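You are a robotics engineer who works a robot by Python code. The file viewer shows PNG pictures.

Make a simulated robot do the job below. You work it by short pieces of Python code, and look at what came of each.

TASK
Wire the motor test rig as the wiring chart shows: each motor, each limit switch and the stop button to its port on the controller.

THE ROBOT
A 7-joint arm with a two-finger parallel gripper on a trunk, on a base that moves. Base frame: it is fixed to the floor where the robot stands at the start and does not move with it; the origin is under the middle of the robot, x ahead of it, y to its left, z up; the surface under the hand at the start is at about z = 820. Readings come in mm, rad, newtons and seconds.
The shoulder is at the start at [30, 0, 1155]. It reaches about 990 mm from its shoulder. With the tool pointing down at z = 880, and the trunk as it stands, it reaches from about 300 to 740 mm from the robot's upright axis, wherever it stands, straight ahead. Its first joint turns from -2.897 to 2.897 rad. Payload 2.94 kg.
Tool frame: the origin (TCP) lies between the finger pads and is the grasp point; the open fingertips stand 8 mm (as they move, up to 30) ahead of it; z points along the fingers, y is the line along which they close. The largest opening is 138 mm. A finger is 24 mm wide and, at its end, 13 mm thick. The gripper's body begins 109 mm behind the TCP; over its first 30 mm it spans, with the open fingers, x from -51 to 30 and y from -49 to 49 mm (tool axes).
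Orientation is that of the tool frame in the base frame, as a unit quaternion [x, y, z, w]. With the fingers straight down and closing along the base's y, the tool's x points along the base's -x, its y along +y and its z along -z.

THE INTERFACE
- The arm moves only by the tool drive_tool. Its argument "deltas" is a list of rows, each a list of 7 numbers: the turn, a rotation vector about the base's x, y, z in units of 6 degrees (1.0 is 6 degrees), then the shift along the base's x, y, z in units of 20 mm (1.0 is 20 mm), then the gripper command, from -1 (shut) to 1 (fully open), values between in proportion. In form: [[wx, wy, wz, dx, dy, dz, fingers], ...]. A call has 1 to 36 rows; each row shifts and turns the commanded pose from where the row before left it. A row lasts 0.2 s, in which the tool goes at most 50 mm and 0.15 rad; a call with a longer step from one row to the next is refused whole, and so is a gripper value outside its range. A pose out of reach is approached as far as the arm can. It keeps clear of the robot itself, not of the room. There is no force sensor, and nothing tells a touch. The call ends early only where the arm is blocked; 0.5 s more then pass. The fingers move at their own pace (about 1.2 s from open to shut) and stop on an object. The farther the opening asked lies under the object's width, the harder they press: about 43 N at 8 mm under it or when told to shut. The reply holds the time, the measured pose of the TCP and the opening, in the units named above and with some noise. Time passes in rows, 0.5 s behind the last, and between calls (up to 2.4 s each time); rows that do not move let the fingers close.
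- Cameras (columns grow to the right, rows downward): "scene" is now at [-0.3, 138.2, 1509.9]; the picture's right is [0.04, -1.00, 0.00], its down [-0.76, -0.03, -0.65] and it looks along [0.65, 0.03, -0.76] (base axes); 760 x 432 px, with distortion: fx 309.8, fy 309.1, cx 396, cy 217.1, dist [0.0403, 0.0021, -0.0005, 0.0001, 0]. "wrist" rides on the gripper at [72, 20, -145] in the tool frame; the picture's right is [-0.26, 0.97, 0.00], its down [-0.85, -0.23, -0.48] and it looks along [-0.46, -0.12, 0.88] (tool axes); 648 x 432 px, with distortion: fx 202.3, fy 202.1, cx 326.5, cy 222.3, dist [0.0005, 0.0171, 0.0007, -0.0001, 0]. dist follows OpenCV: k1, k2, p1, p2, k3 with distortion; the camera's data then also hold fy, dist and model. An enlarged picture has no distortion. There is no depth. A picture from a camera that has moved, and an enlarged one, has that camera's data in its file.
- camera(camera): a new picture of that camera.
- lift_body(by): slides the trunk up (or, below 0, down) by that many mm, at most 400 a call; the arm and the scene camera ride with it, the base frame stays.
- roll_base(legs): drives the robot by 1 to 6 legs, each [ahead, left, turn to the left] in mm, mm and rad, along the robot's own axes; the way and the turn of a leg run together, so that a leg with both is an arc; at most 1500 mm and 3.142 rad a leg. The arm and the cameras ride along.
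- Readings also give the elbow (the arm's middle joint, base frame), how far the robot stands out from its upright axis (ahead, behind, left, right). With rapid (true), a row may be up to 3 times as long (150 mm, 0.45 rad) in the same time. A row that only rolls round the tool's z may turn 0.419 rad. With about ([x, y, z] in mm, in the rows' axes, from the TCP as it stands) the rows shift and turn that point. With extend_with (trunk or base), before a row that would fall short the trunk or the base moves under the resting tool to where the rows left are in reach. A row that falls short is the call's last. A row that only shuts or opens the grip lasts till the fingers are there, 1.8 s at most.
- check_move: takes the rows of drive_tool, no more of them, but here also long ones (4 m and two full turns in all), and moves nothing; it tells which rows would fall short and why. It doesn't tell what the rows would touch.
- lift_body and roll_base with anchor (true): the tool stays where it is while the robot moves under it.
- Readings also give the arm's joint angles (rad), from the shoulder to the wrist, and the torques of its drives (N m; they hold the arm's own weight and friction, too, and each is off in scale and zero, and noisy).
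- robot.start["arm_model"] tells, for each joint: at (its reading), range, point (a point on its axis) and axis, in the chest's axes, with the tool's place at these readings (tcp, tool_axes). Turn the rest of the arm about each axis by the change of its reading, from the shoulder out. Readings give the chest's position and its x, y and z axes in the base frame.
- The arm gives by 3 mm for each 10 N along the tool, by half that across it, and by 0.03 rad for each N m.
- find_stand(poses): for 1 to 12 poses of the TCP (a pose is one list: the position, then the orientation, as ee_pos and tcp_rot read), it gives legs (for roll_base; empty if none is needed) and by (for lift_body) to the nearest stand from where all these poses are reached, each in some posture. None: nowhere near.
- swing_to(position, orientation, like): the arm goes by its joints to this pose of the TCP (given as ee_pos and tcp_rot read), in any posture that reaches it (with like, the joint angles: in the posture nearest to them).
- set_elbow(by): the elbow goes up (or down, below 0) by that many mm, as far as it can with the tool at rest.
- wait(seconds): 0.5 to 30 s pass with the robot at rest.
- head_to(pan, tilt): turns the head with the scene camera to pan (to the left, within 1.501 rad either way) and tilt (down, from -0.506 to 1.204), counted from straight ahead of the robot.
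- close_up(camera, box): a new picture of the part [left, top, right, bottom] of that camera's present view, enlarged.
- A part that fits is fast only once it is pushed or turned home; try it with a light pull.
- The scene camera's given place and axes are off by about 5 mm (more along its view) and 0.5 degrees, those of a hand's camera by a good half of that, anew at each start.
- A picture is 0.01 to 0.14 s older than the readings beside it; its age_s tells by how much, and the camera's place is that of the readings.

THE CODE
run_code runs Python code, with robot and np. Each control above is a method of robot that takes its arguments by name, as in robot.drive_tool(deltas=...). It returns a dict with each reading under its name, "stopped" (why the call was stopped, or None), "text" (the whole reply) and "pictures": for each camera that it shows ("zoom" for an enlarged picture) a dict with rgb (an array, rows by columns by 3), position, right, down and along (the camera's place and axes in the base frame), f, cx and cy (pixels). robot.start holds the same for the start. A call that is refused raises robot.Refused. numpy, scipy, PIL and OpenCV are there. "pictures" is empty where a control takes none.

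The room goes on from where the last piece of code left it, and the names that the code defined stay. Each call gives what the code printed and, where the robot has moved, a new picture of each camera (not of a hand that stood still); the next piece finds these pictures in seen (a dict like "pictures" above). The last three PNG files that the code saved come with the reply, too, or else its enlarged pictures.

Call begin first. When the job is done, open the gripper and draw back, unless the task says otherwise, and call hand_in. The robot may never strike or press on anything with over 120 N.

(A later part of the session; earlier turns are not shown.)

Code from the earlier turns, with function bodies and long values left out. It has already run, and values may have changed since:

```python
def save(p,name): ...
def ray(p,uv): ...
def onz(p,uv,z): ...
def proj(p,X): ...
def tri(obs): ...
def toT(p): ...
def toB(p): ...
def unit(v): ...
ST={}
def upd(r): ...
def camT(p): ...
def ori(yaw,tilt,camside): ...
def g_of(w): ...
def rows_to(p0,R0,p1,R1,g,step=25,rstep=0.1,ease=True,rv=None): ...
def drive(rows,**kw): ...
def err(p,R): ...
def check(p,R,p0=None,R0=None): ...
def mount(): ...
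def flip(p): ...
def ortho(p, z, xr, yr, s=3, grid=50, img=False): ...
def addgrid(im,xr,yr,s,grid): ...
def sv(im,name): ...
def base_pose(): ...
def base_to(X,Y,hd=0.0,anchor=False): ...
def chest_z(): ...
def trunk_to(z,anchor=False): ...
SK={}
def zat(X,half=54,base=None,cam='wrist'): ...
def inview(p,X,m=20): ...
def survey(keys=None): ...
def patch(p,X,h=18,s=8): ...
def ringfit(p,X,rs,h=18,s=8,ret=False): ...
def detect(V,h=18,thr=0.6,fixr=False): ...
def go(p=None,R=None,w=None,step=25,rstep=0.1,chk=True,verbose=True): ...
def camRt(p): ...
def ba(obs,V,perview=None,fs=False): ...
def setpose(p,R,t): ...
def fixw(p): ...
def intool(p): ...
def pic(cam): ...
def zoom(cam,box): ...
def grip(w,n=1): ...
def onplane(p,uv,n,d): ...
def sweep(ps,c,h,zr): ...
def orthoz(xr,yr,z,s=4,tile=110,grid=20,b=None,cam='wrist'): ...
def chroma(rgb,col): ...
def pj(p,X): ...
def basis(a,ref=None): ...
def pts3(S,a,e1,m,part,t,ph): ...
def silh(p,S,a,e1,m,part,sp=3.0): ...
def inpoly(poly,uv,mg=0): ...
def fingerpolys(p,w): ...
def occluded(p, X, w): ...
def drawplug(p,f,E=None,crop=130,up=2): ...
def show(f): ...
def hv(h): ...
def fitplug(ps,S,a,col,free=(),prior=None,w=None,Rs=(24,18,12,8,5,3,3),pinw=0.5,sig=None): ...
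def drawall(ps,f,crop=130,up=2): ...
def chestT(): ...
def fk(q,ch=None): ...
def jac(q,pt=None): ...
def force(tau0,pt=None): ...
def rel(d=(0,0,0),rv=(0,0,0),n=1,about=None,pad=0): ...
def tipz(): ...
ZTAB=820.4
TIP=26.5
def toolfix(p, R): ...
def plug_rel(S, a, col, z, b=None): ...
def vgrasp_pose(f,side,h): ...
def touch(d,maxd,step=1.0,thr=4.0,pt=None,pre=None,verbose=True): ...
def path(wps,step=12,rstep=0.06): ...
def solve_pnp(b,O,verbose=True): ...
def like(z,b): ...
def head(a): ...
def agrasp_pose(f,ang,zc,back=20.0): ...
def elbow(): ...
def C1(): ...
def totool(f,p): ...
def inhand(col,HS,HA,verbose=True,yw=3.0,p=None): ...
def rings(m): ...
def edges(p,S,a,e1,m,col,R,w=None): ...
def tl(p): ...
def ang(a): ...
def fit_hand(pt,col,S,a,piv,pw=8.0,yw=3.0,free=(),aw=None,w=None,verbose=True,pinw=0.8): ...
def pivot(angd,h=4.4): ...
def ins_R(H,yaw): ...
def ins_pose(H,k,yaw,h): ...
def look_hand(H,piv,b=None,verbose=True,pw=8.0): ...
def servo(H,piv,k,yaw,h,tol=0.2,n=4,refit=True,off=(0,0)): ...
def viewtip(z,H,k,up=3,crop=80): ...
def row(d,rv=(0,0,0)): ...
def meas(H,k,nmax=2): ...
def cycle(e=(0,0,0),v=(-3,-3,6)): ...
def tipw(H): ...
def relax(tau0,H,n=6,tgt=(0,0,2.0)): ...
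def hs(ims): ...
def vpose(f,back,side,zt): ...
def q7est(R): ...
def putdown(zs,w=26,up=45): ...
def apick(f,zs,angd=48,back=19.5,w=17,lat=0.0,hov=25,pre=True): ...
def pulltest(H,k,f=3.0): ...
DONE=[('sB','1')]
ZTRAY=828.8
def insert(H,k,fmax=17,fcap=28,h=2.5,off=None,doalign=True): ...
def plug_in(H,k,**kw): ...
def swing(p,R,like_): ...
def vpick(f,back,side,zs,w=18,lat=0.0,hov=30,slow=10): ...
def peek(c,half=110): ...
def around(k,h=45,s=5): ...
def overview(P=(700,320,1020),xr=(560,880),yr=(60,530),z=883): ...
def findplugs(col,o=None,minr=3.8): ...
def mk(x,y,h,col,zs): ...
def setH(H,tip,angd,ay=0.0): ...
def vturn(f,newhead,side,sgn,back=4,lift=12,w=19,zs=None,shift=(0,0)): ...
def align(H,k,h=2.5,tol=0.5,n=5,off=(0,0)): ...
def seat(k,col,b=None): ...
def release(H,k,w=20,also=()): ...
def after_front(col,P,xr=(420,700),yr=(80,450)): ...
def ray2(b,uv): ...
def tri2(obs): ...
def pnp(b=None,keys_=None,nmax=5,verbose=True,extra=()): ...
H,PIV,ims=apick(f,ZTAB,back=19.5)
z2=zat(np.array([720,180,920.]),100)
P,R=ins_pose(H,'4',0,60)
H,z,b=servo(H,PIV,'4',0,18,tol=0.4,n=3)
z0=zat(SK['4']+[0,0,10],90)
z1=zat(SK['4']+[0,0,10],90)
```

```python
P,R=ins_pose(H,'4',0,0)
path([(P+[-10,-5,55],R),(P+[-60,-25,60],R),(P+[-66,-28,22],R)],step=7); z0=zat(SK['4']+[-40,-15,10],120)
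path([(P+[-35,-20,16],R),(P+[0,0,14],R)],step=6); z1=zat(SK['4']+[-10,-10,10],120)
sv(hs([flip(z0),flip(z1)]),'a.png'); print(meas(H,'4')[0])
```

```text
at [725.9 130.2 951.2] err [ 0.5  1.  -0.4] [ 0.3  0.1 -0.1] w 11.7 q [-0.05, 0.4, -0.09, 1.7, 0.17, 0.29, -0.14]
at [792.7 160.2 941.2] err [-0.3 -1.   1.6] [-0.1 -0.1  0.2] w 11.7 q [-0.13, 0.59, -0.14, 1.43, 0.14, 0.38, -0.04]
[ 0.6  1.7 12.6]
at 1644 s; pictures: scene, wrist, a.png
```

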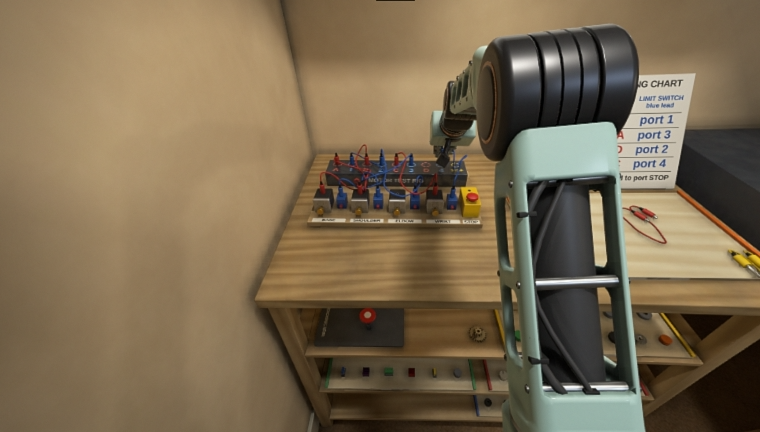

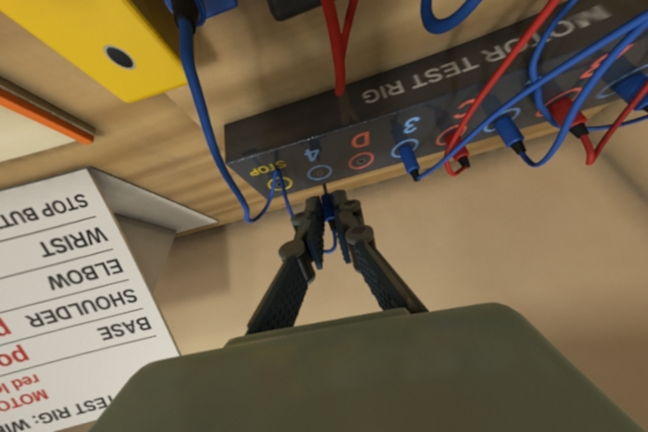

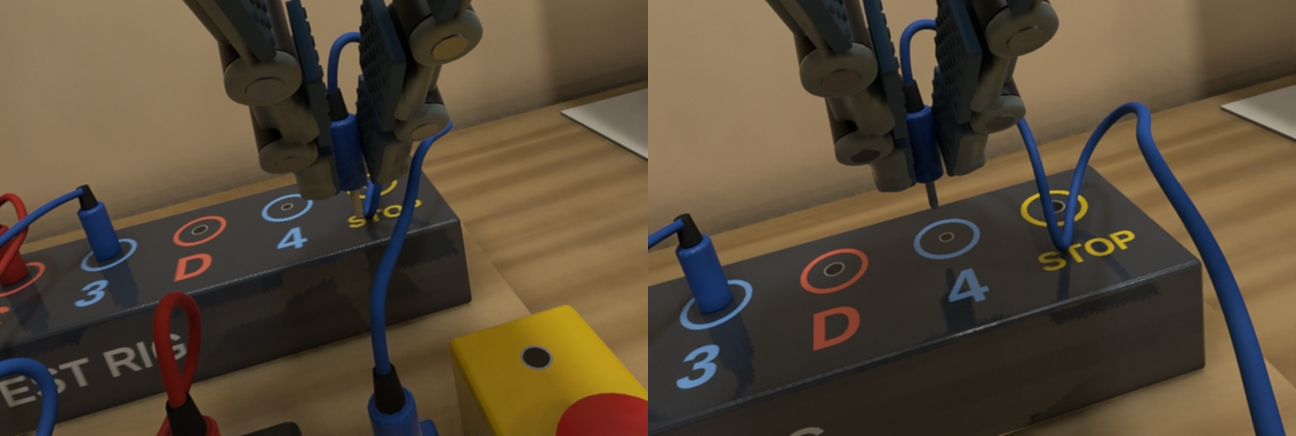

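```python
H,z,b=servo(H,PIV,'4',0,12,tol=0.5,n=2)
ok=plug_in(H,'4',fcap=22); print(ok)
```

```text
servo e [-0.39, -1.74, -0.59] rv [-0.2, -0.5, 0.2] ang 43.5 tip [14.87, -0.41, 48.47] pnp 3 med 0.34
servo e [-0.37, -0.24, -1.24] rv [-0.1, -0.4, 0.3] ang 43.5 tip [14.84, -0.41, 48.48] pnp 3 med 0.49
servo e [-0.42, 0.75, 0.15] rv [-0.2, -0.4, 0.2] ang 43.5 tip [14.87, -0.4, 48.49] pnp 3 med 0.45
align [-0.18, 0.4, 2.44] 3
align [0.11, -0.38, 1.91] 3
(0.2 0.7 0.6|-1 -0 1) (0.2 -0.7 -0.8|-2 0 1) (0.5 0.1 -2.6|-0 -0 1) (0.8 -0.2 -3.2|2 -1 1) (0.8 -0.2 -4.1|0 -2 3) (0.8 -0.2 -4.6|-0 -2 4) (0.8 -0.2 -5.5|1 -1 4) (0.9 -0.2 -8.0|-1 -1 5) (0.8 -0.2 -8.3|-0 -1 5) (0.8 -0.2 -8.9|-4 -1 7) (0.9 -0.2 -9.4|-1 -0 8) (0.9 -0.2 -9.6|-1 0 9) (0.9 -0.2 -9.9|-1 0 10) (0.9 -0.2 -10.2|-2 0 11) (0.9 -0.2 -10.7|-1 0 12) (1.0 -0.2 -13.9|1 0 9) (1.0 -0.2 -14.7|-1 0 12) (1.0 -0.2 -14.7|-2 0 15) (1.1 -0.2 -14.8|-3 -1 16) (1.1 -0.2 -14.7|-2 0 18)
seated
pull [np.float64(14.5), np.float64(12.0), np.float64(8.8), np.float64(5.4), np.float64(3.0), np.float64(1.6), np.float64(-0.8), np.float64(-0.8), np.float64(-3.4)] depth -14.72 -> -14.79
holds True
True
at 1660 s; pictures: scene, wrist, a.png
```

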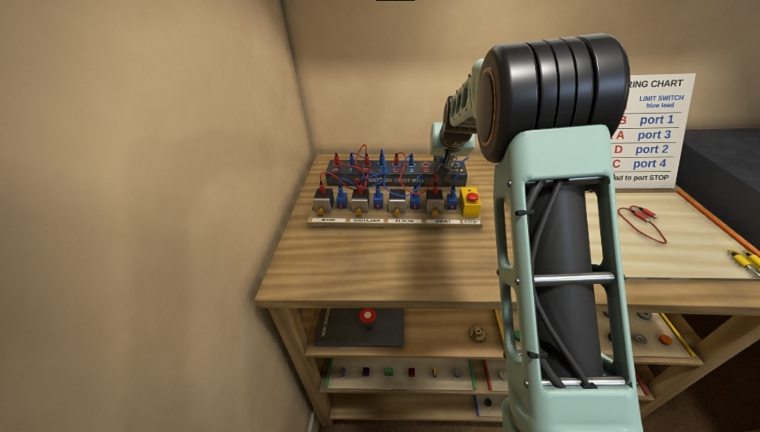

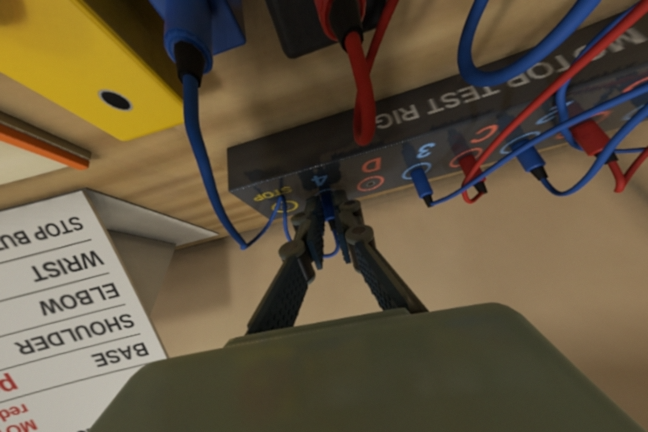

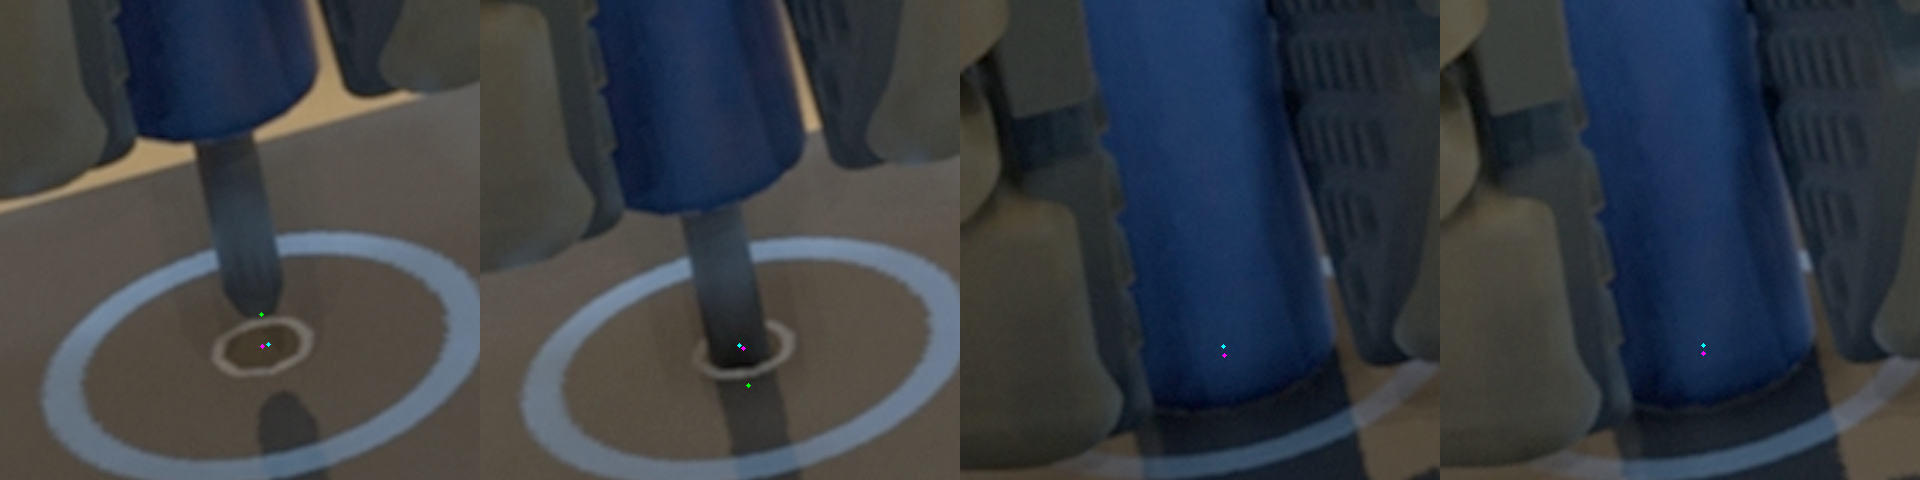

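```python
ims=release(H,'4',w=18); DONE.append(('sW','4'))
sv(hs(ims),'a.png')
go([730,190,1060],ori(0,25,-1),step=15); trunk_to(1120,anchor=True)
sv(overview((700,210,1050),yr=(30,500)),'b.png'); print(DONE)
```

```text
relaxed [0.4 0.1 3.1]
width 17.7
seat 4 gap -0.41 dxy [0.04, -0.13] n 115 med 0.74 pnp 2
at [ 730.1  189.9 1060. ] err [-0.1  0.1  0. ] [-0.3  0.1 -0. ] w 17.7 q [-0.19, 0.56, -0.18, 1.01, 0.08, 1.14, 0.05]
chest 1120.1 tcp [ 730.4  191.  1057.1]
at [ 699.4  210.4 1051.9] err [ 0.6 -0.4 -1.9] [ 0.2 -0.2 -0. ] w 138.0 q [-0.16, 0.96, -0.16, 0.64, 0.13, 1.59, 0.08]
[('sB', '1'), ('mB', 'B'), ('mS', 'A'), ('sE', '2'), ('mW', 'C'), ('sS', '3'), ('sW', '4')]
at 1673 s; pictures: scene, wrist, a.png, b.png
```

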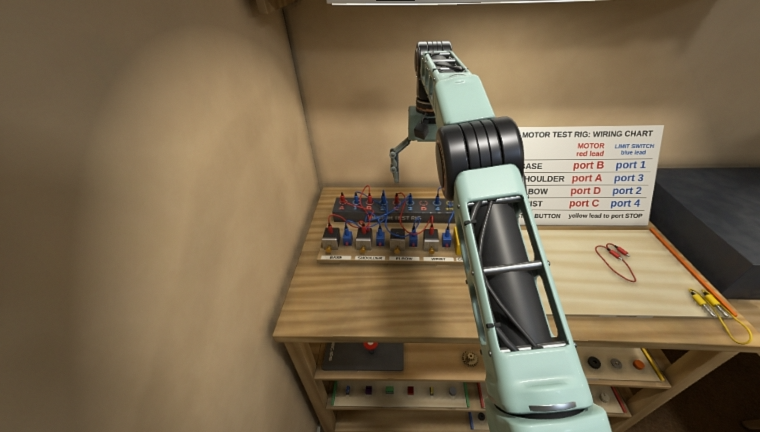

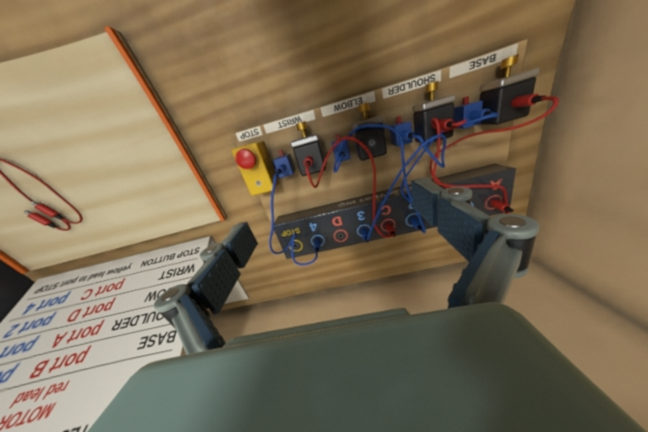

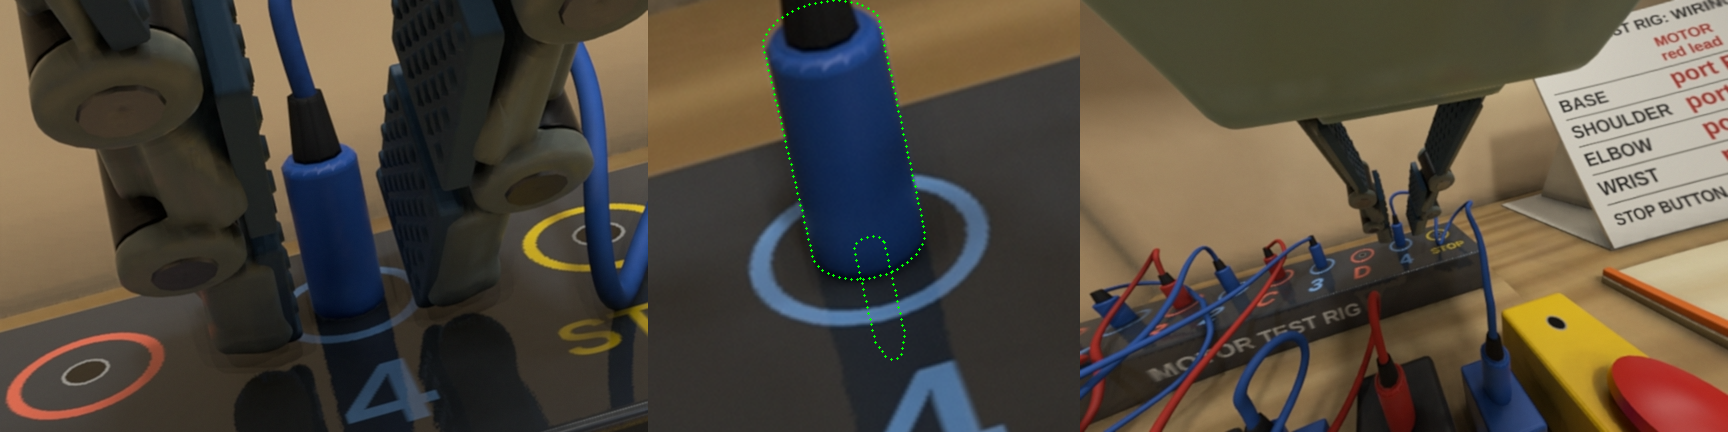

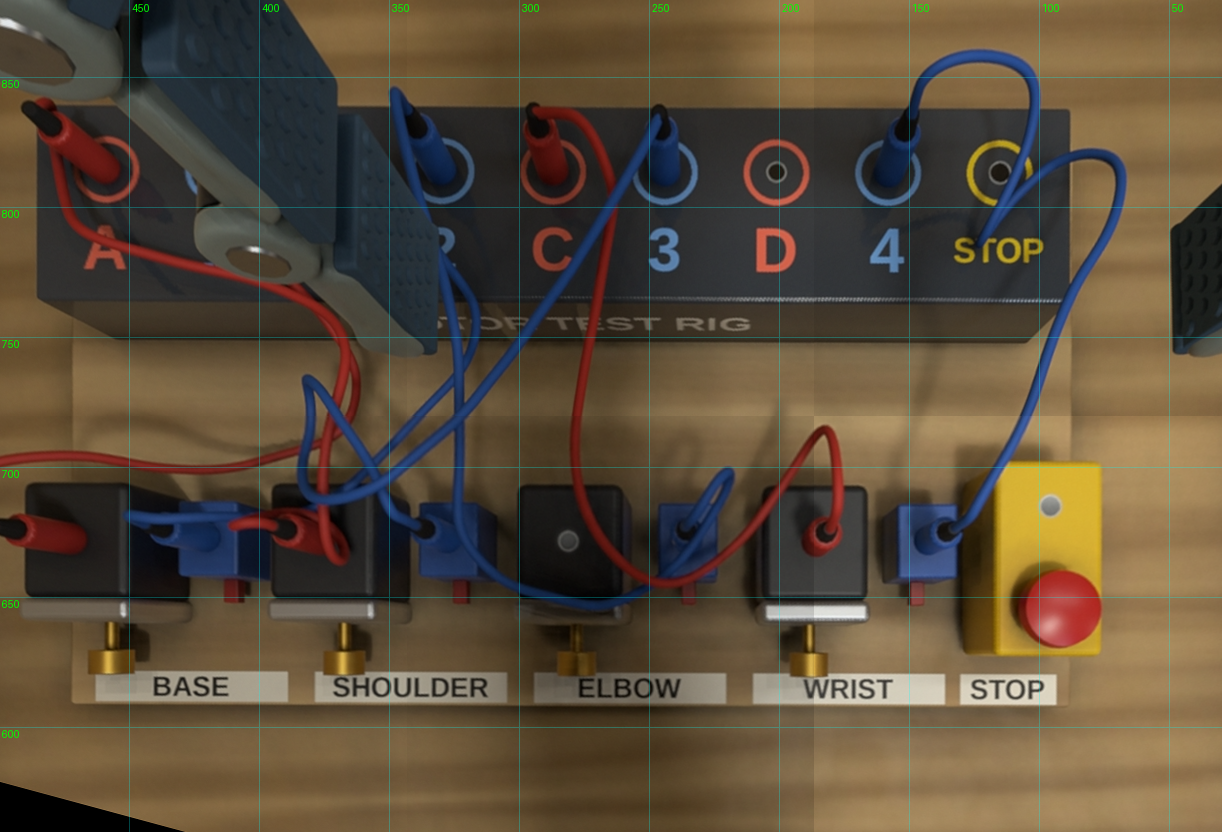

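```python
go([600,170,1120],ori(0,0,-1),step=20)
trunk_to(1170)
base_to(40,-165)
go([620,-345,980],ori(0,-8,-1),w=138,step=20)
im=orthoz((530,720),(-450,-250),ZTRAY+6,s=4.5,tile=100,grid=50); sv(im,'a.png'); Lr=findplugs('r')
```

```text
at [ 598.7  169.3 1119.4] err [1.3 0.7 0.6] [-0.1  0.1 -0. ] w 138.0 q [-0.17, 0.5, -0.18, 1.26, 0.09, 1.39, 0.01]
chest 1170.2 tcp [ 598.8  168.7 1168.6]
base (array([  38.4, -163.2]), 0.020999999999999963) tcp [ 618.8 -122.5 1170.8]
at [ 617.8 -345.1  977.7] err [2.2 0.1 2.3] [ 0.   0.3 -0.3] w 138.0 q [0.2, 0.85, -0.22, 1.23, 0.12, 1.2, -0.39]
plug 0 [ 660.1 -351.7] head -155.8 area 304 len 25.9
plug 1 [ 648.4 -326.7] head -155.7 area 365 len 26.5
at 1683 s; pictures: scene, wrist, a.png
```

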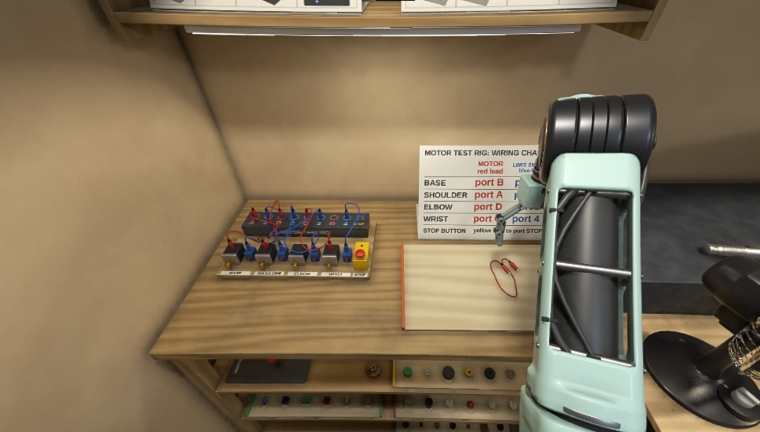

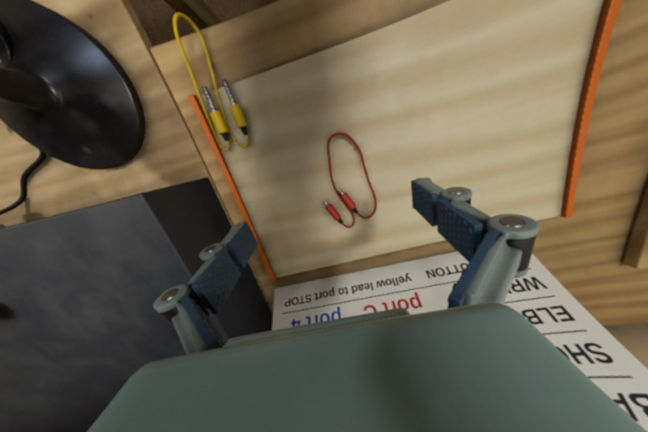

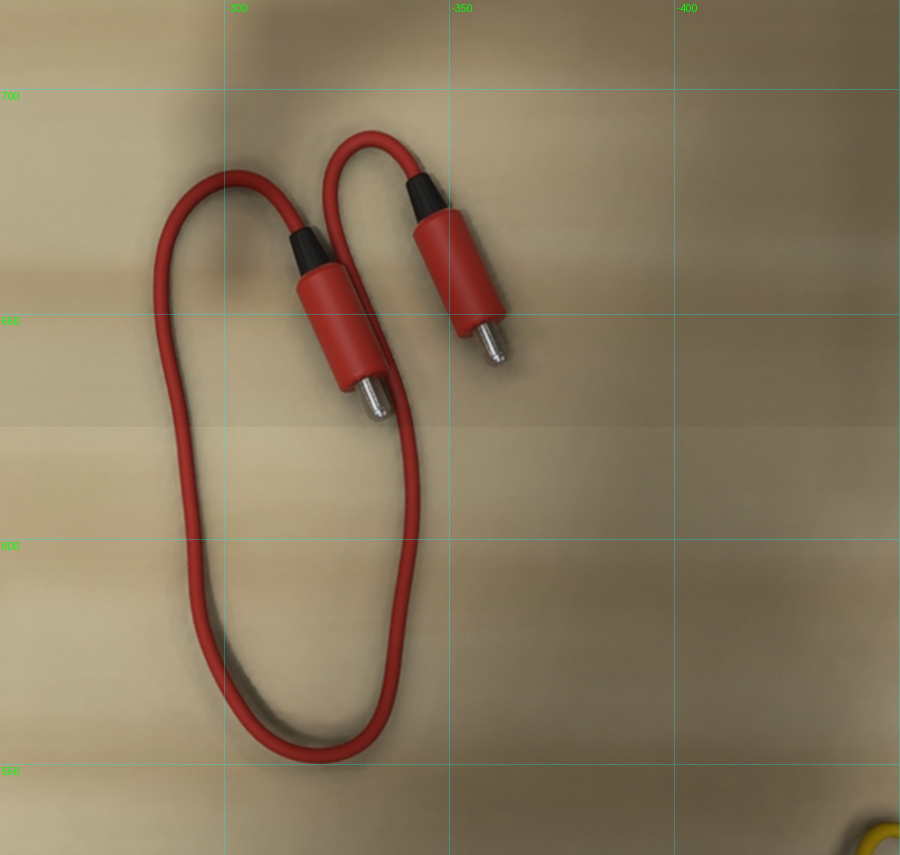

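```python
f,p1,p2=vpick(Lr[0],5,+1,ZTRAY,w=16,lat=1.0,slow=14)
rel([0,0,12],n=3)
piv=f['S']-f['a']*36
rel([-15,-45,0],rv=[0,0,80],n=16,about=np.r_[(piv-ST['p'])[:2],0]); print(np.round(ST['q'],2).tolist(),ST['p'])
zz=putdown(ZTRAY,up=70); c=ST['p']
im=orthoz((c[0]-70,c[0]+70),(c[1]-50,c[1]+110),ZTRAY+6,s=3.1,tile=200,grid=50); L=findplugs('r')
sv(hs([p2['rgb'],zz['rgb'],im]),'a.png')
```

```text
at [ 654.9 -353.8  917.1] err [-2.1 -1.1 -1.8] [ 0.3 -0.6  0.3] w 16.1 q [0.28, 0.94, -0.09, 1.23, 0.08, 0.99, -0.78]
S [646.33, -356.02, 834.75] a [-0.911, -0.413, 0.0] head -155.6 n 107 med 0.54 {'rb': 5.95, 'Lb': 26.07, 'rp': 2.66, 'Lp': 9.31, 'ct': 1.78, 'rt': 1.67, 'rr': 3.7}
corr [-1.1  1.1  1. ] [-0.1  0.4 -0. ]
touch [(1.5, -0.1, 840.5), (3.0, 0.1, 839.6), (4.5, 0.0, 836.8), (6.0, 0.0, 836.7), (7.5, 0.5, 834.4), (9.0, -1.4, 834.6), (10.5, 0.8, 832.5), (12.0, 4.7, 832.5)]
contact height 3.7
width 12.0
[0.52, 1.13, 0.23, 1.01, -0.24, 1.03, -2.09] [ 672.4 -411.9  868.1]
touch [(1.0, 0.6, 835.9), (2.0, 0.4, 834.7), (3.0, 0.5, 834.7), (4.0, 1.6, 834.4), (5.0, 0.6, 833.1), (6.0, 1.2, 832.4), (7.0, 4.7, 831.5)]
width 26.8
plug 0 [ 670.5 -400.4] head -126.6 area 302 len 25.8
plug 1 [ 646.3 -329.6] head 60.6 area 241 len 19.2
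at 1705 s; pictures: scene, wrist, a.png
```

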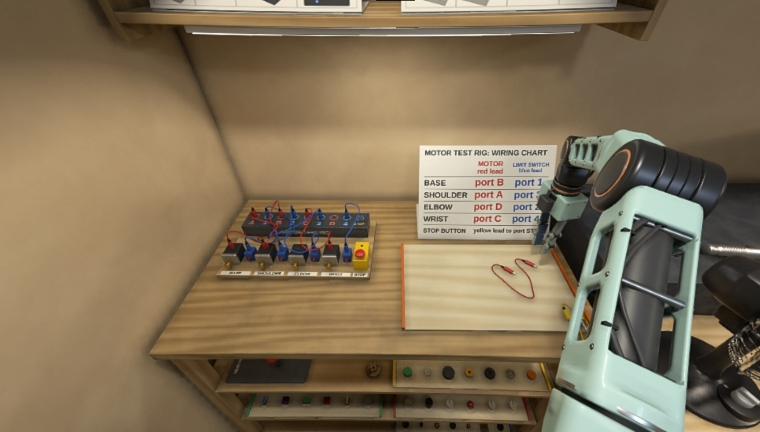

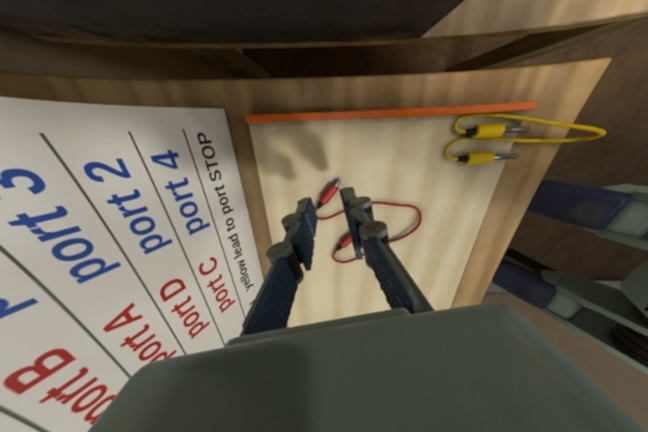

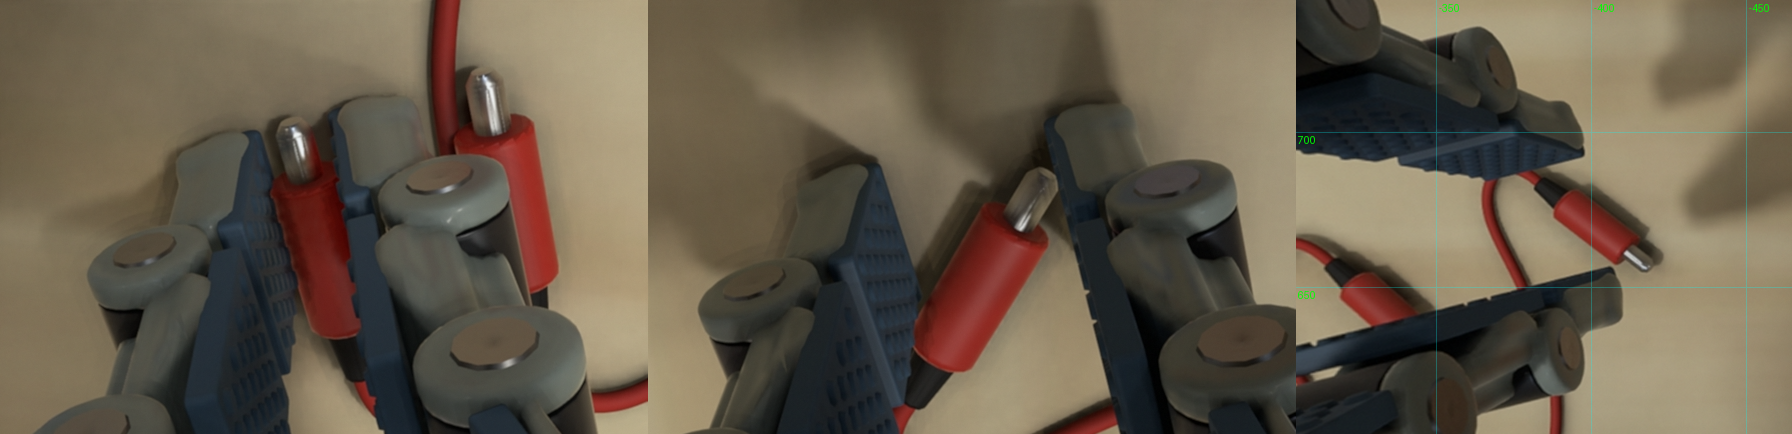

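```python
f=L[0]
f,p1,p2=vpick(f,6,+1,ZTRAY,w=18,slow=14)
R0=ST['R']; p=ST['p'].copy()
path([(p+[-10,10,60],R0),([610,-330,1050],ori(75,0,-1)),([570,-260,1200],ori(90,0,-1))],step=12,rstep=0.06)
robot.wait(seconds=1.0); bw=pic('wrist'); bs=pic('scene'); print(elbow())
```

```text
at [ 665.5 -404.3  912.8] err [ 0.8 -1.7  2.5] [-0.1  0.1  0. ] w 18.4 q [0.42, 1.01, 0.03, 1.08, -0.03, 1.05, -1.3]
S [661.39, -409.87, 834.74] a [-0.6, -0.8, 0.001] head -126.9 n 126 med 0.64 {'rb': 5.95, 'Lb': 26.07, 'rp': 2.66, 'Lp': 9.31, 'ct': 1.78, 'rt': 1.67, 'rr': 3.7}
corr [0.7 1.2 0. ] [-0.1  0.  -0.3]
touch [(1.5, 0.5, 840.3), (3.0, -0.2, 839.6), (4.5, -0.3, 838.5), (6.0, 0.7, 836.7), (7.5, -0.1, 835.7), (9.0, 0.4, 834.2), (10.5, 0.6, 831.9), (12.0, 4.5, 831.8)]
contact height 3.0
width 12.2
at [ 568.6 -259.  1199.6] err [ 1.4 -1.   0.4] [ 0.2 -0.1 -0.1] w 12.2 q [0.37, 0.37, 0.23, 1.37, -0.09, 1.41, -1.7]
[ 223.5 -208.8 1490.8]
at 1726 s; pictures: scene, wrist, 4527_zoom.png, 4541_zoom.png, 4544_zoom.png
```

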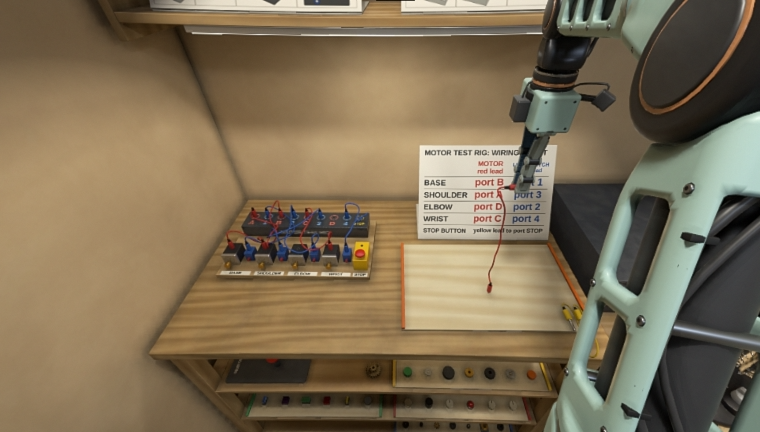

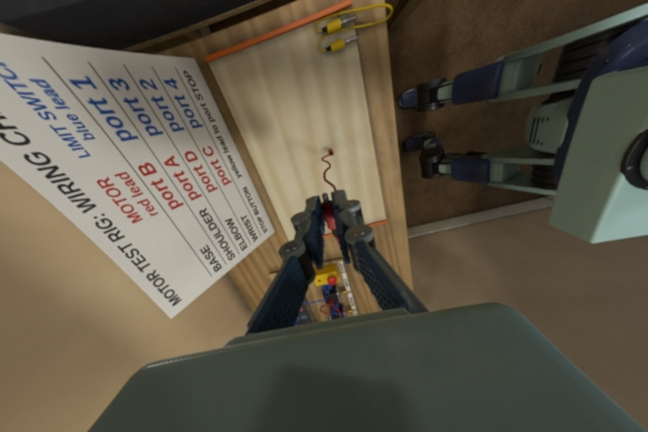

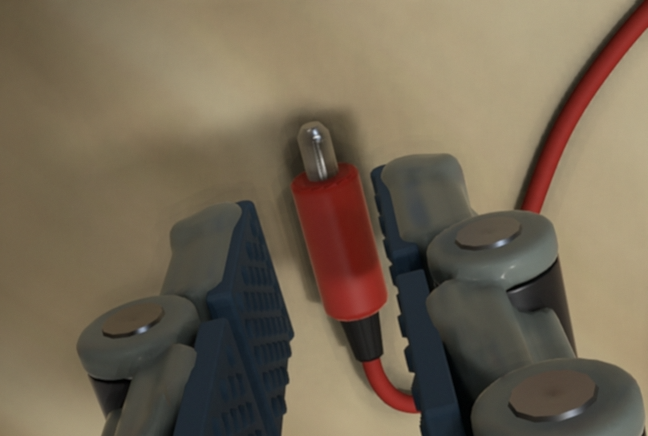

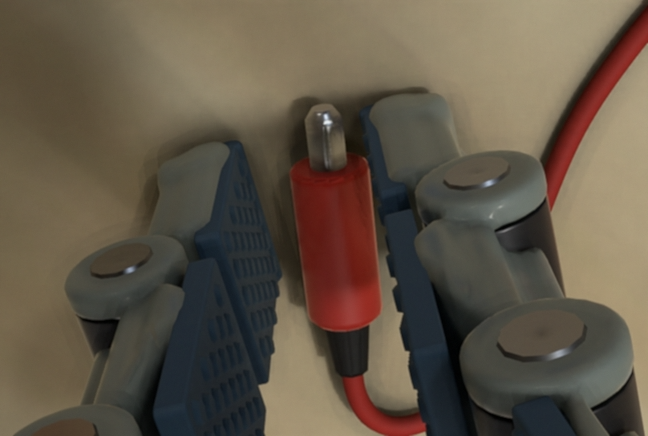

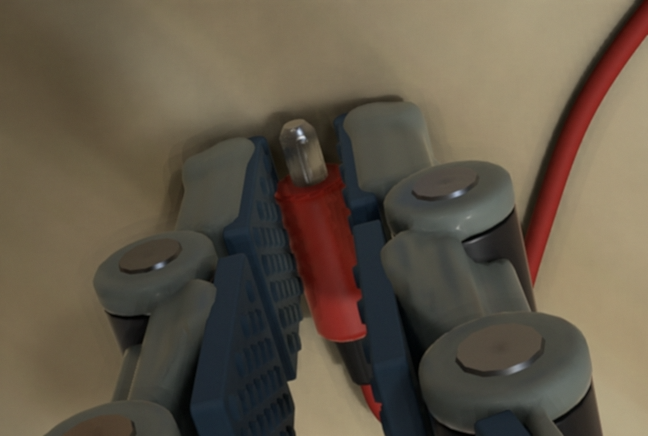

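```python
X,e=tri2([(bw,(330,152)),(bs,(489,288))]); print(X,e)
R=ori(90,0,-1); p=ST['p'].copy(); d=np.array([590,-70,ZTRAY+22+15])-X
p1=p+d; go(p+[d[0],d[1],max(d[2],0)+10],R,step=10); go(p1,R,step=6); robot.wait(seconds=1.0)
Lz=p1[2]-15-(ZTRAY+TIP+12); print(p1,Lz)
path([(p1+[0,-10,-15],R),(p1+[0,-80,-55],R),(p1+[0,-200,-15-Lz*0.5],R),(p1+[0,-285,-15-Lz*0.85],R),(p1+[0,-305,-15-Lz],R)],step=9)
zz=putdown(ZTRAY,up=70); c=ST['p']
im=orthoz((c[0]-70,c[0]+70),(c[1]-50,c[1]+110),ZTRAY+6,s=3.1,tile=200,grid=50); L=findplugs('r')
sv(hs([zz['rgb'],im]),'a.png')
```

```text
[ 559.9 -260.6  865. ] [[0.5, -1.5], [-1.2, -0.7]]
at [ 598.8  -67.5 1211.2] err [-0.2 -0.9 -0.8] [ 0.2  0.1 -0.3] w 12.2 q [0.04, 0.46, 0.31, 1.21, -0.14, 1.49, -1.31]
at [ 597.6  -69.  1199. ] err [1.1 0.6 1.4] [-0.2  0.   0.2] w 12.2 q [0.05, 0.46, 0.31, 1.25, -0.13, 1.45, -1.31]
[ 598.7  -68.4 1200.4] 318.1078329951913
at [ 599.1 -372.1  866.6] err [-0.4 -1.3  0.7] [-0.1 -0.1 -0. ] w 12.2 q [0.51, 0.91, 0.18, 1.47, -0.19, 0.78, -1.82]
touch [(1.0, -0.2, 835.1), (2.0, 0.1, 834.4), (3.0, -0.1, 832.9), (4.0, -0.1, 832.2), (5.0, 1.9, 831.9), (6.0, 1.3, 831.9), (7.0, 5.0, 831.9)]
width 26.1
plug 0 [ 602.2 -364.8] head -115.4 area 293 len 25.9
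at 1754 s; pictures: scene, wrist, a.png
```

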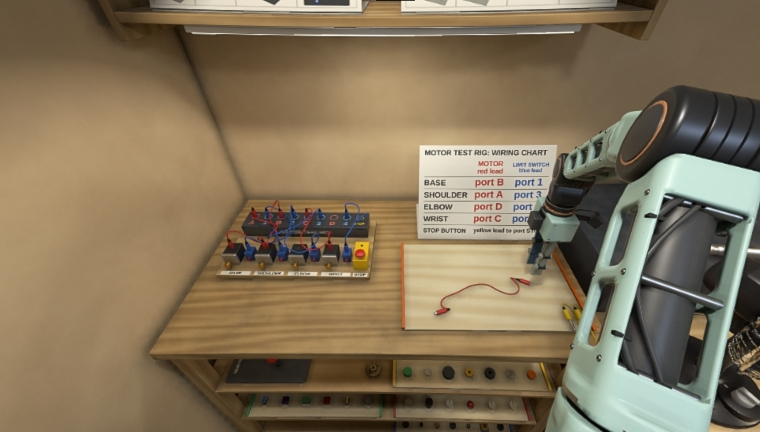

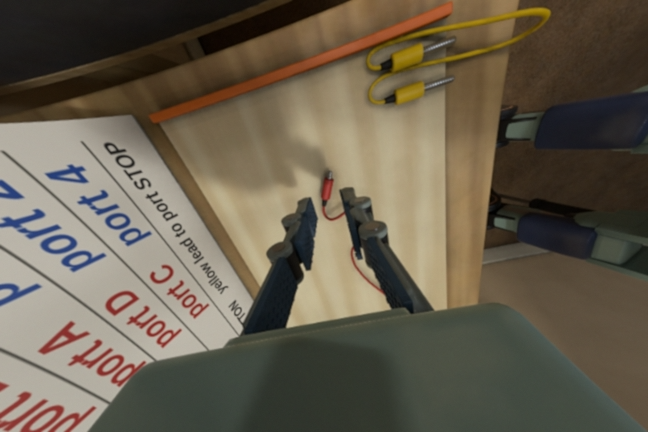

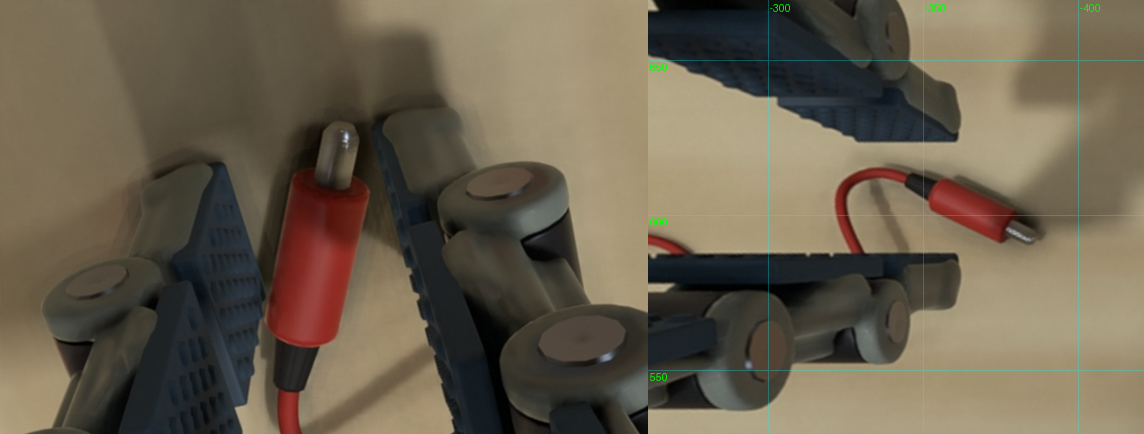

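```python
f=L[0]
go([612,-340,965],ori(65,-20,-1),w=24,step=20); print(elbow())
H,PIV,ims=apick(f,ZTRAY)
sv(hs(ims),'a.png')
```

```text
at [ 611.3 -341.2  964.7] err [0.7 1.2 0.3] [ 0.  -0.  -0.2] w 24.4 q [0.13, 0.81, -0.08, 1.38, -0.32, 1.08, -1.14]
[ 349.  -196.8 1393.2]
at [ 611. -347.  920.] err [-1.  -1.3  0.4] [-0.2 -0.1  0.3] w 21.6 q [-0.11, 1.13, -0.25, 1.15, -0.54, 1.31, -0.9]
elbow [ 407.2 -128.3 1292.8]
S [595.82, -379.59, 834.75] a [-0.425, -0.905, -0.0] head -115.1 n 103 med 0.52 {'rb': 5.95, 'Lb': 26.07, 'rp': 2.66, 'Lp': 9.31, 'ct': 1.78, 'rt': 1.67, 'rr': 3.7}
corr [ 0.9 -0.  -0.1] [-0.  -0.1 -0.1]
S [596.63, -377.25, 834.74] a [-0.421, -0.907, -0.0] head -114.9 n 114 med 0.49 {'rb': 5.95, 'Lb': 26.07, 'rp': 2.66, 'Lp': 9.31, 'ct': 1.78, 'rt': 1.67, 'rr': 3.7}
corr [-0.6 -0.6  1. ] [-0.2 -0.1  0.1]
touch [(1.0, -0.1, 833.8), (2.0, 0.1, 832.6), (3.0, -0.6, 832.6), (4.0, -0.4, 831.4), (5.0, 1.0, 831.0), (6.0, 2.5, 831.0), (7.0, 5.2, 831.0)]
width 12.2
contact height 1.56 table-based S [4.72, 0.74, 37.44] ang 41.7
hand S [4.49, 0.41, 38.34] ang 41.84 ay 0.59 tip [10.7, 0.51, 45.27] pivoff 0.01 back 19.8 n 80 med 0.42 {}
hand S [4.52, 0.47, 38.34] ang 41.96 ay 0.24 tip [10.75, 0.51, 45.26] pivoff 0.03 back 19.9 n 107 med 0.26 {}
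at 1771 s; pictures: scene, wrist, a.png
```

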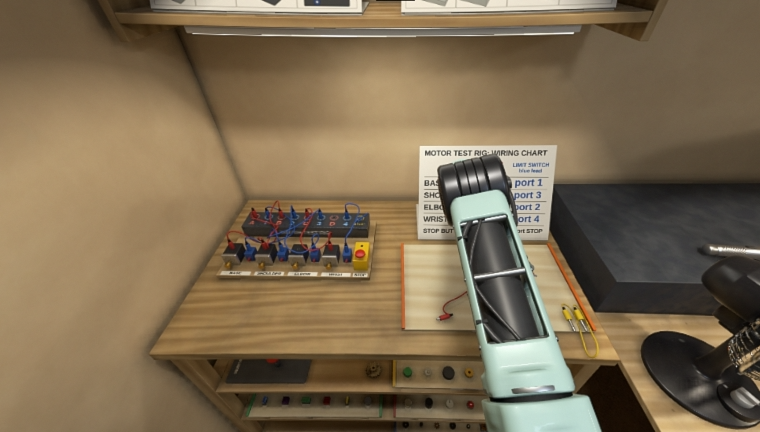

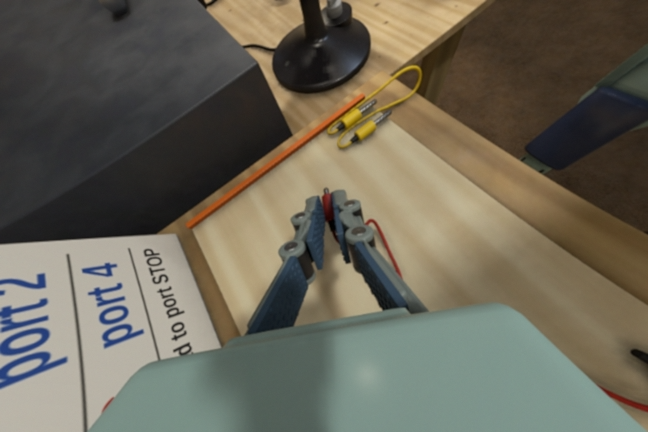

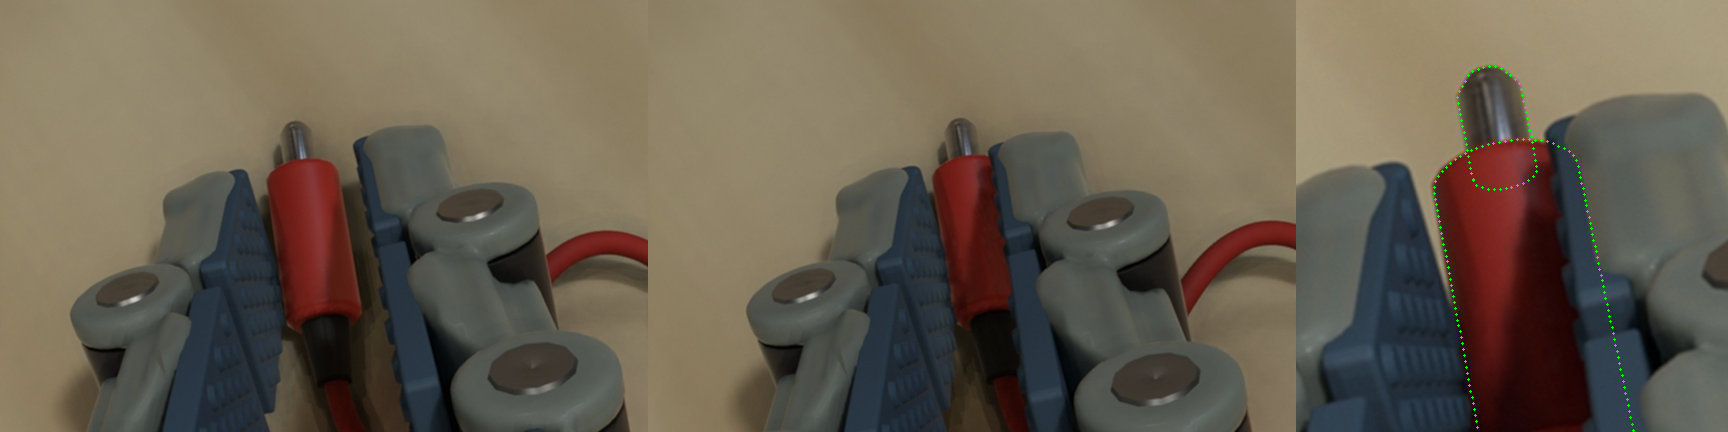

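```python
path([([595,-300,1000],ori(65,-25,-1)),([570,-220,1100],ori(35,-5,-1)),([540,-160,1190],ori(0,10,-1)),([515,-130,1255],ori(0,20,-1))],step=12,rstep=0.08)
robot.wait(seconds=1.0); i0=peek([570,-130,980],130)
base_to(-50,160)
go([430,290,1240],ori(0,20,-1),step=8); robot.wait(seconds=2.0)
bw=pic('wrist'); bs=pic('scene'); print(elbow()); sv(i0,'a.png')
```

```text
at [ 515.4 -130.2 1254. ] err [-0.4  0.2  1. ] [-0.3  0.2 -0. ] w 12.2 q [-0.33, -0.09, -0.24, 1.82, -0.06, 1.06, 0.13]
base (array([-51.6, 161.8]), 0.004999999999999949) tcp [ 425.7  188.3 1252.7]
at [ 430.2  289.6 1240.9] err [-0.2  0.4 -0.9] [-0.2  0.2  0. ] w 12.2 q [-0.43, -0.02, -0.09, 1.78, -0.13, 1.04, 0.39]
[   7.3  175.  1530.6]
at 1793 s; pictures: scene, wrist, a.png
```

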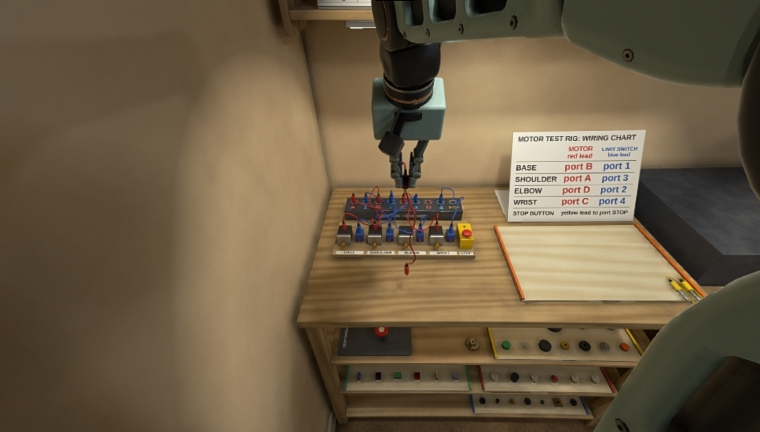

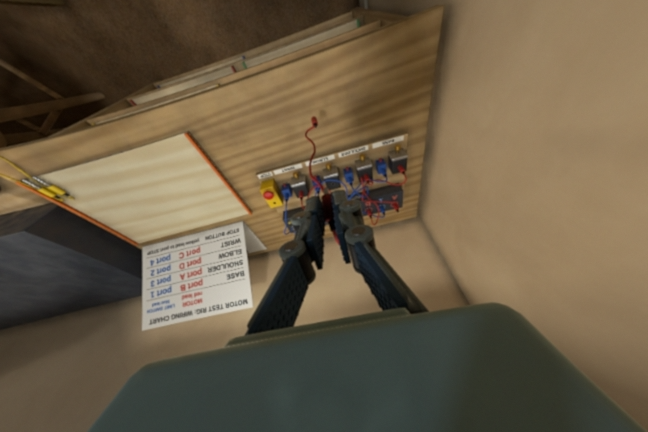

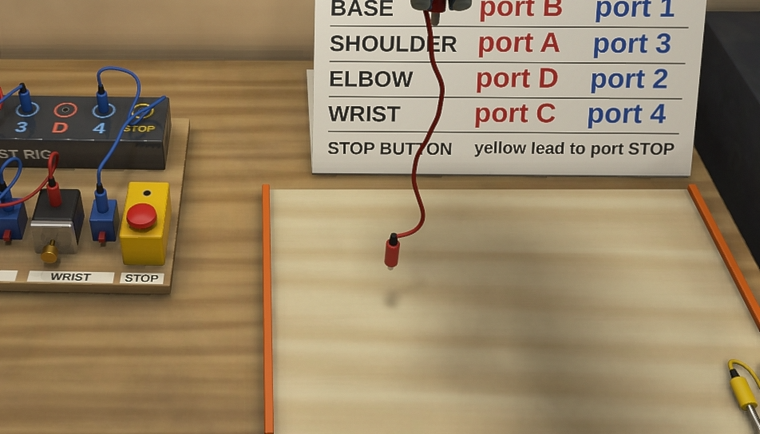

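```python
X,e=tri2([(bw,(314,121)),(bs,(407,270))]); print(X,e)
dz=X[2]-22-ZTAB; dx=500-X[0]; dy=325-X[1]; p=ST['p'].copy(); R=ST['R']
p1=p+[dx,dy,-dz+4]; go(p1,step=8); robot.wait(seconds=1.0)
path([(p1+[0,-15,-12],R),(p1+[0,-55,-50],R),(p1+[20,-70,-90],ori(0,28,-1))],step=7)
trunk_to(1030,anchor=True)
P,R=ins_pose(H,'mE',0,100)
path([([540,270,1030],ori(0,38,-1)),(P,R)],step=9)
trunk_to(965,anchor=True)
print(elbow())
sv(hs([flip(pic('wrist')),flip(zat(SK['mE']+[0,0,20],90))]),'a.png')
```

```text
[472.7 277.7 927.7] [[-2.2, 0.8], [-1.9, 0.1]]
at [ 457.1  338.3 1158.2] err [ 0.4 -1.4  1.4] [ 0.  -0.  -0.1] w 12.2 q [-0.47, 0.15, -0.05, 1.83, -0.18, 0.85, 0.52]
at [ 477.5  266.9 1069.3] err [-0.1  0.   0.3] [ 0.2 -0.6 -0.2] w 12.2 q [-0.39, 0.19, -0.14, 2.1, -0.26, 0.39, 0.48]
chest 1031.0 tcp [ 477.3  266.3 1071.1]
at [ 650.9  281.2 1020.2] err [0.3 1.2 1.8] [-0.   0.1  0.1] w 12.2 q [-0.33, 0.41, -0.12, 1.62, -0.28, 0.41, 0.45]
chest 965.6 tcp [ 651.8  282.8 1022.4]
[ 132.8  208.  1288.9]
at 1812 s; pictures: scene, wrist, a.png
```

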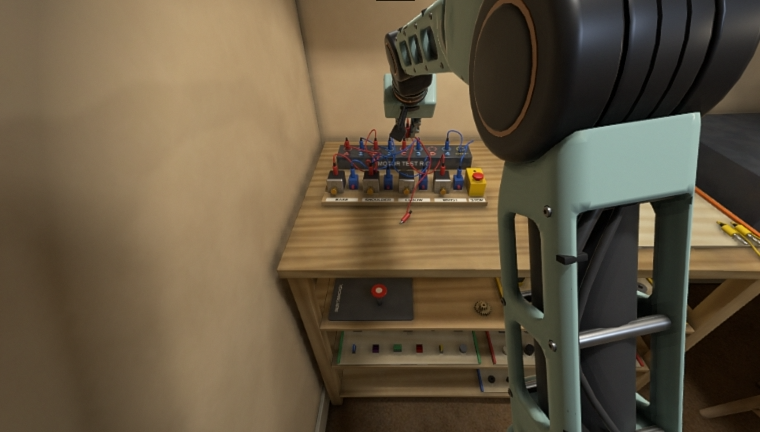

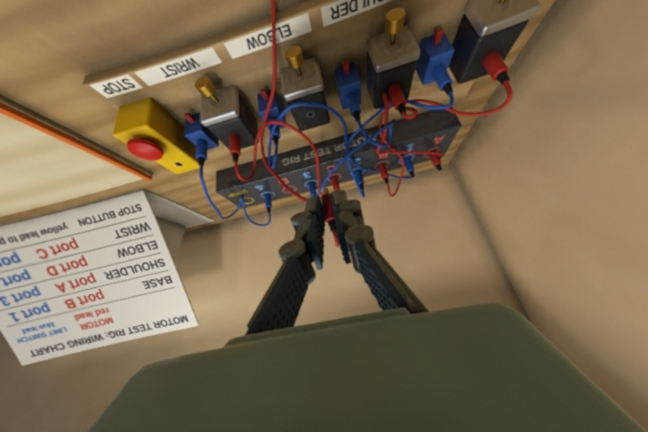

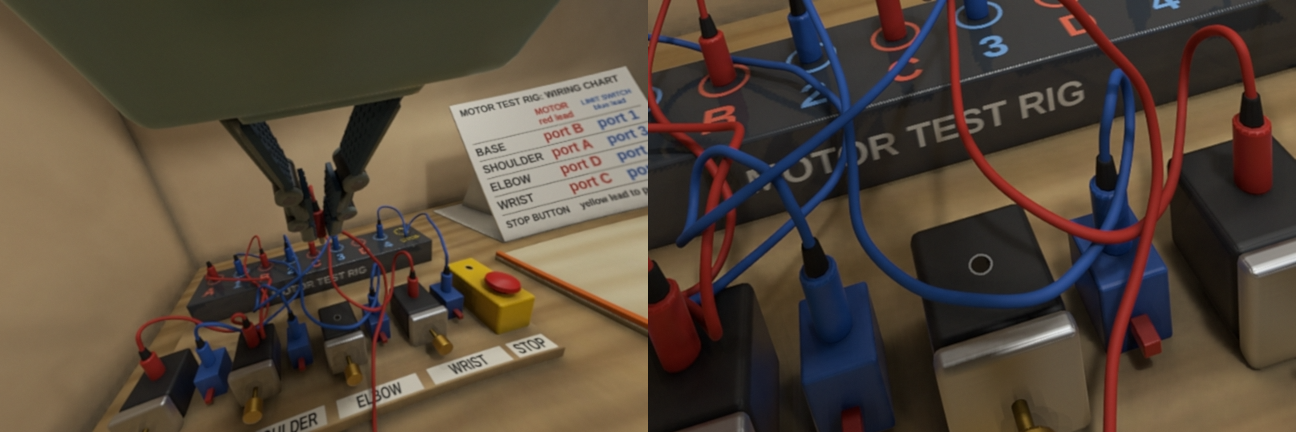

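```python
P,R=ins_pose(H,'mE',0,50); go(P,R,step=8)
H,z,b=servo(H,PIV,'mE',0,35,tol=0.6,n=1); z0=zat(SK['mE']+[0,0,20],110)
H,z,b=servo(H,PIV,'mE',0,12,tol=0.4,n=2,refit=False)
sv(hs([flip(z0),flip(z),flip(zat(SK['mE']+[0,0,20],110))]),'a.png'); print(elbow())
```

```text
at [651.3 281.6 968.7] err [-0.1  0.8  3.3] [-0.   0.1  0.1] w 12.2 q [-0.33, 0.4, -0.12, 1.6, -0.26, 0.44, 0.43]
servo e [0.26, 0.87, -12.25] rv [-0.1, -1.3, 0.0] ang 43.3 tip [11.14, 0.19, 44.63] pnp 3 med 0.21
servo e [-0.31, -0.26, -0.44] rv [0.3, 0.1, 0.1] ang 43.1 tip [11.09, -0.01, 44.71] pnp 3 med 0.71
servo e [-0.32, -0.26, -23.43] rv [0.3, 0.1, 0.1] ang 43.1 tip [11.09, -0.01, 44.71] pnp 3 med 0.71
servo e [0.59, 0.86, 0.68] rv [0.3, 0.3, 0.1] ang 43.1 tip [11.09, -0.01, 44.71] pnp 1 med 0.71
servo e [0.46, -1.28, -0.83] rv [0.4, 0.2, 0.1] ang 43.1 tip [11.09, -0.01, 44.71] pnp 1 med 0.71
[ 149.8  227.2 1276.1]
at 1817 s; pictures: scene, wrist, a.png
```

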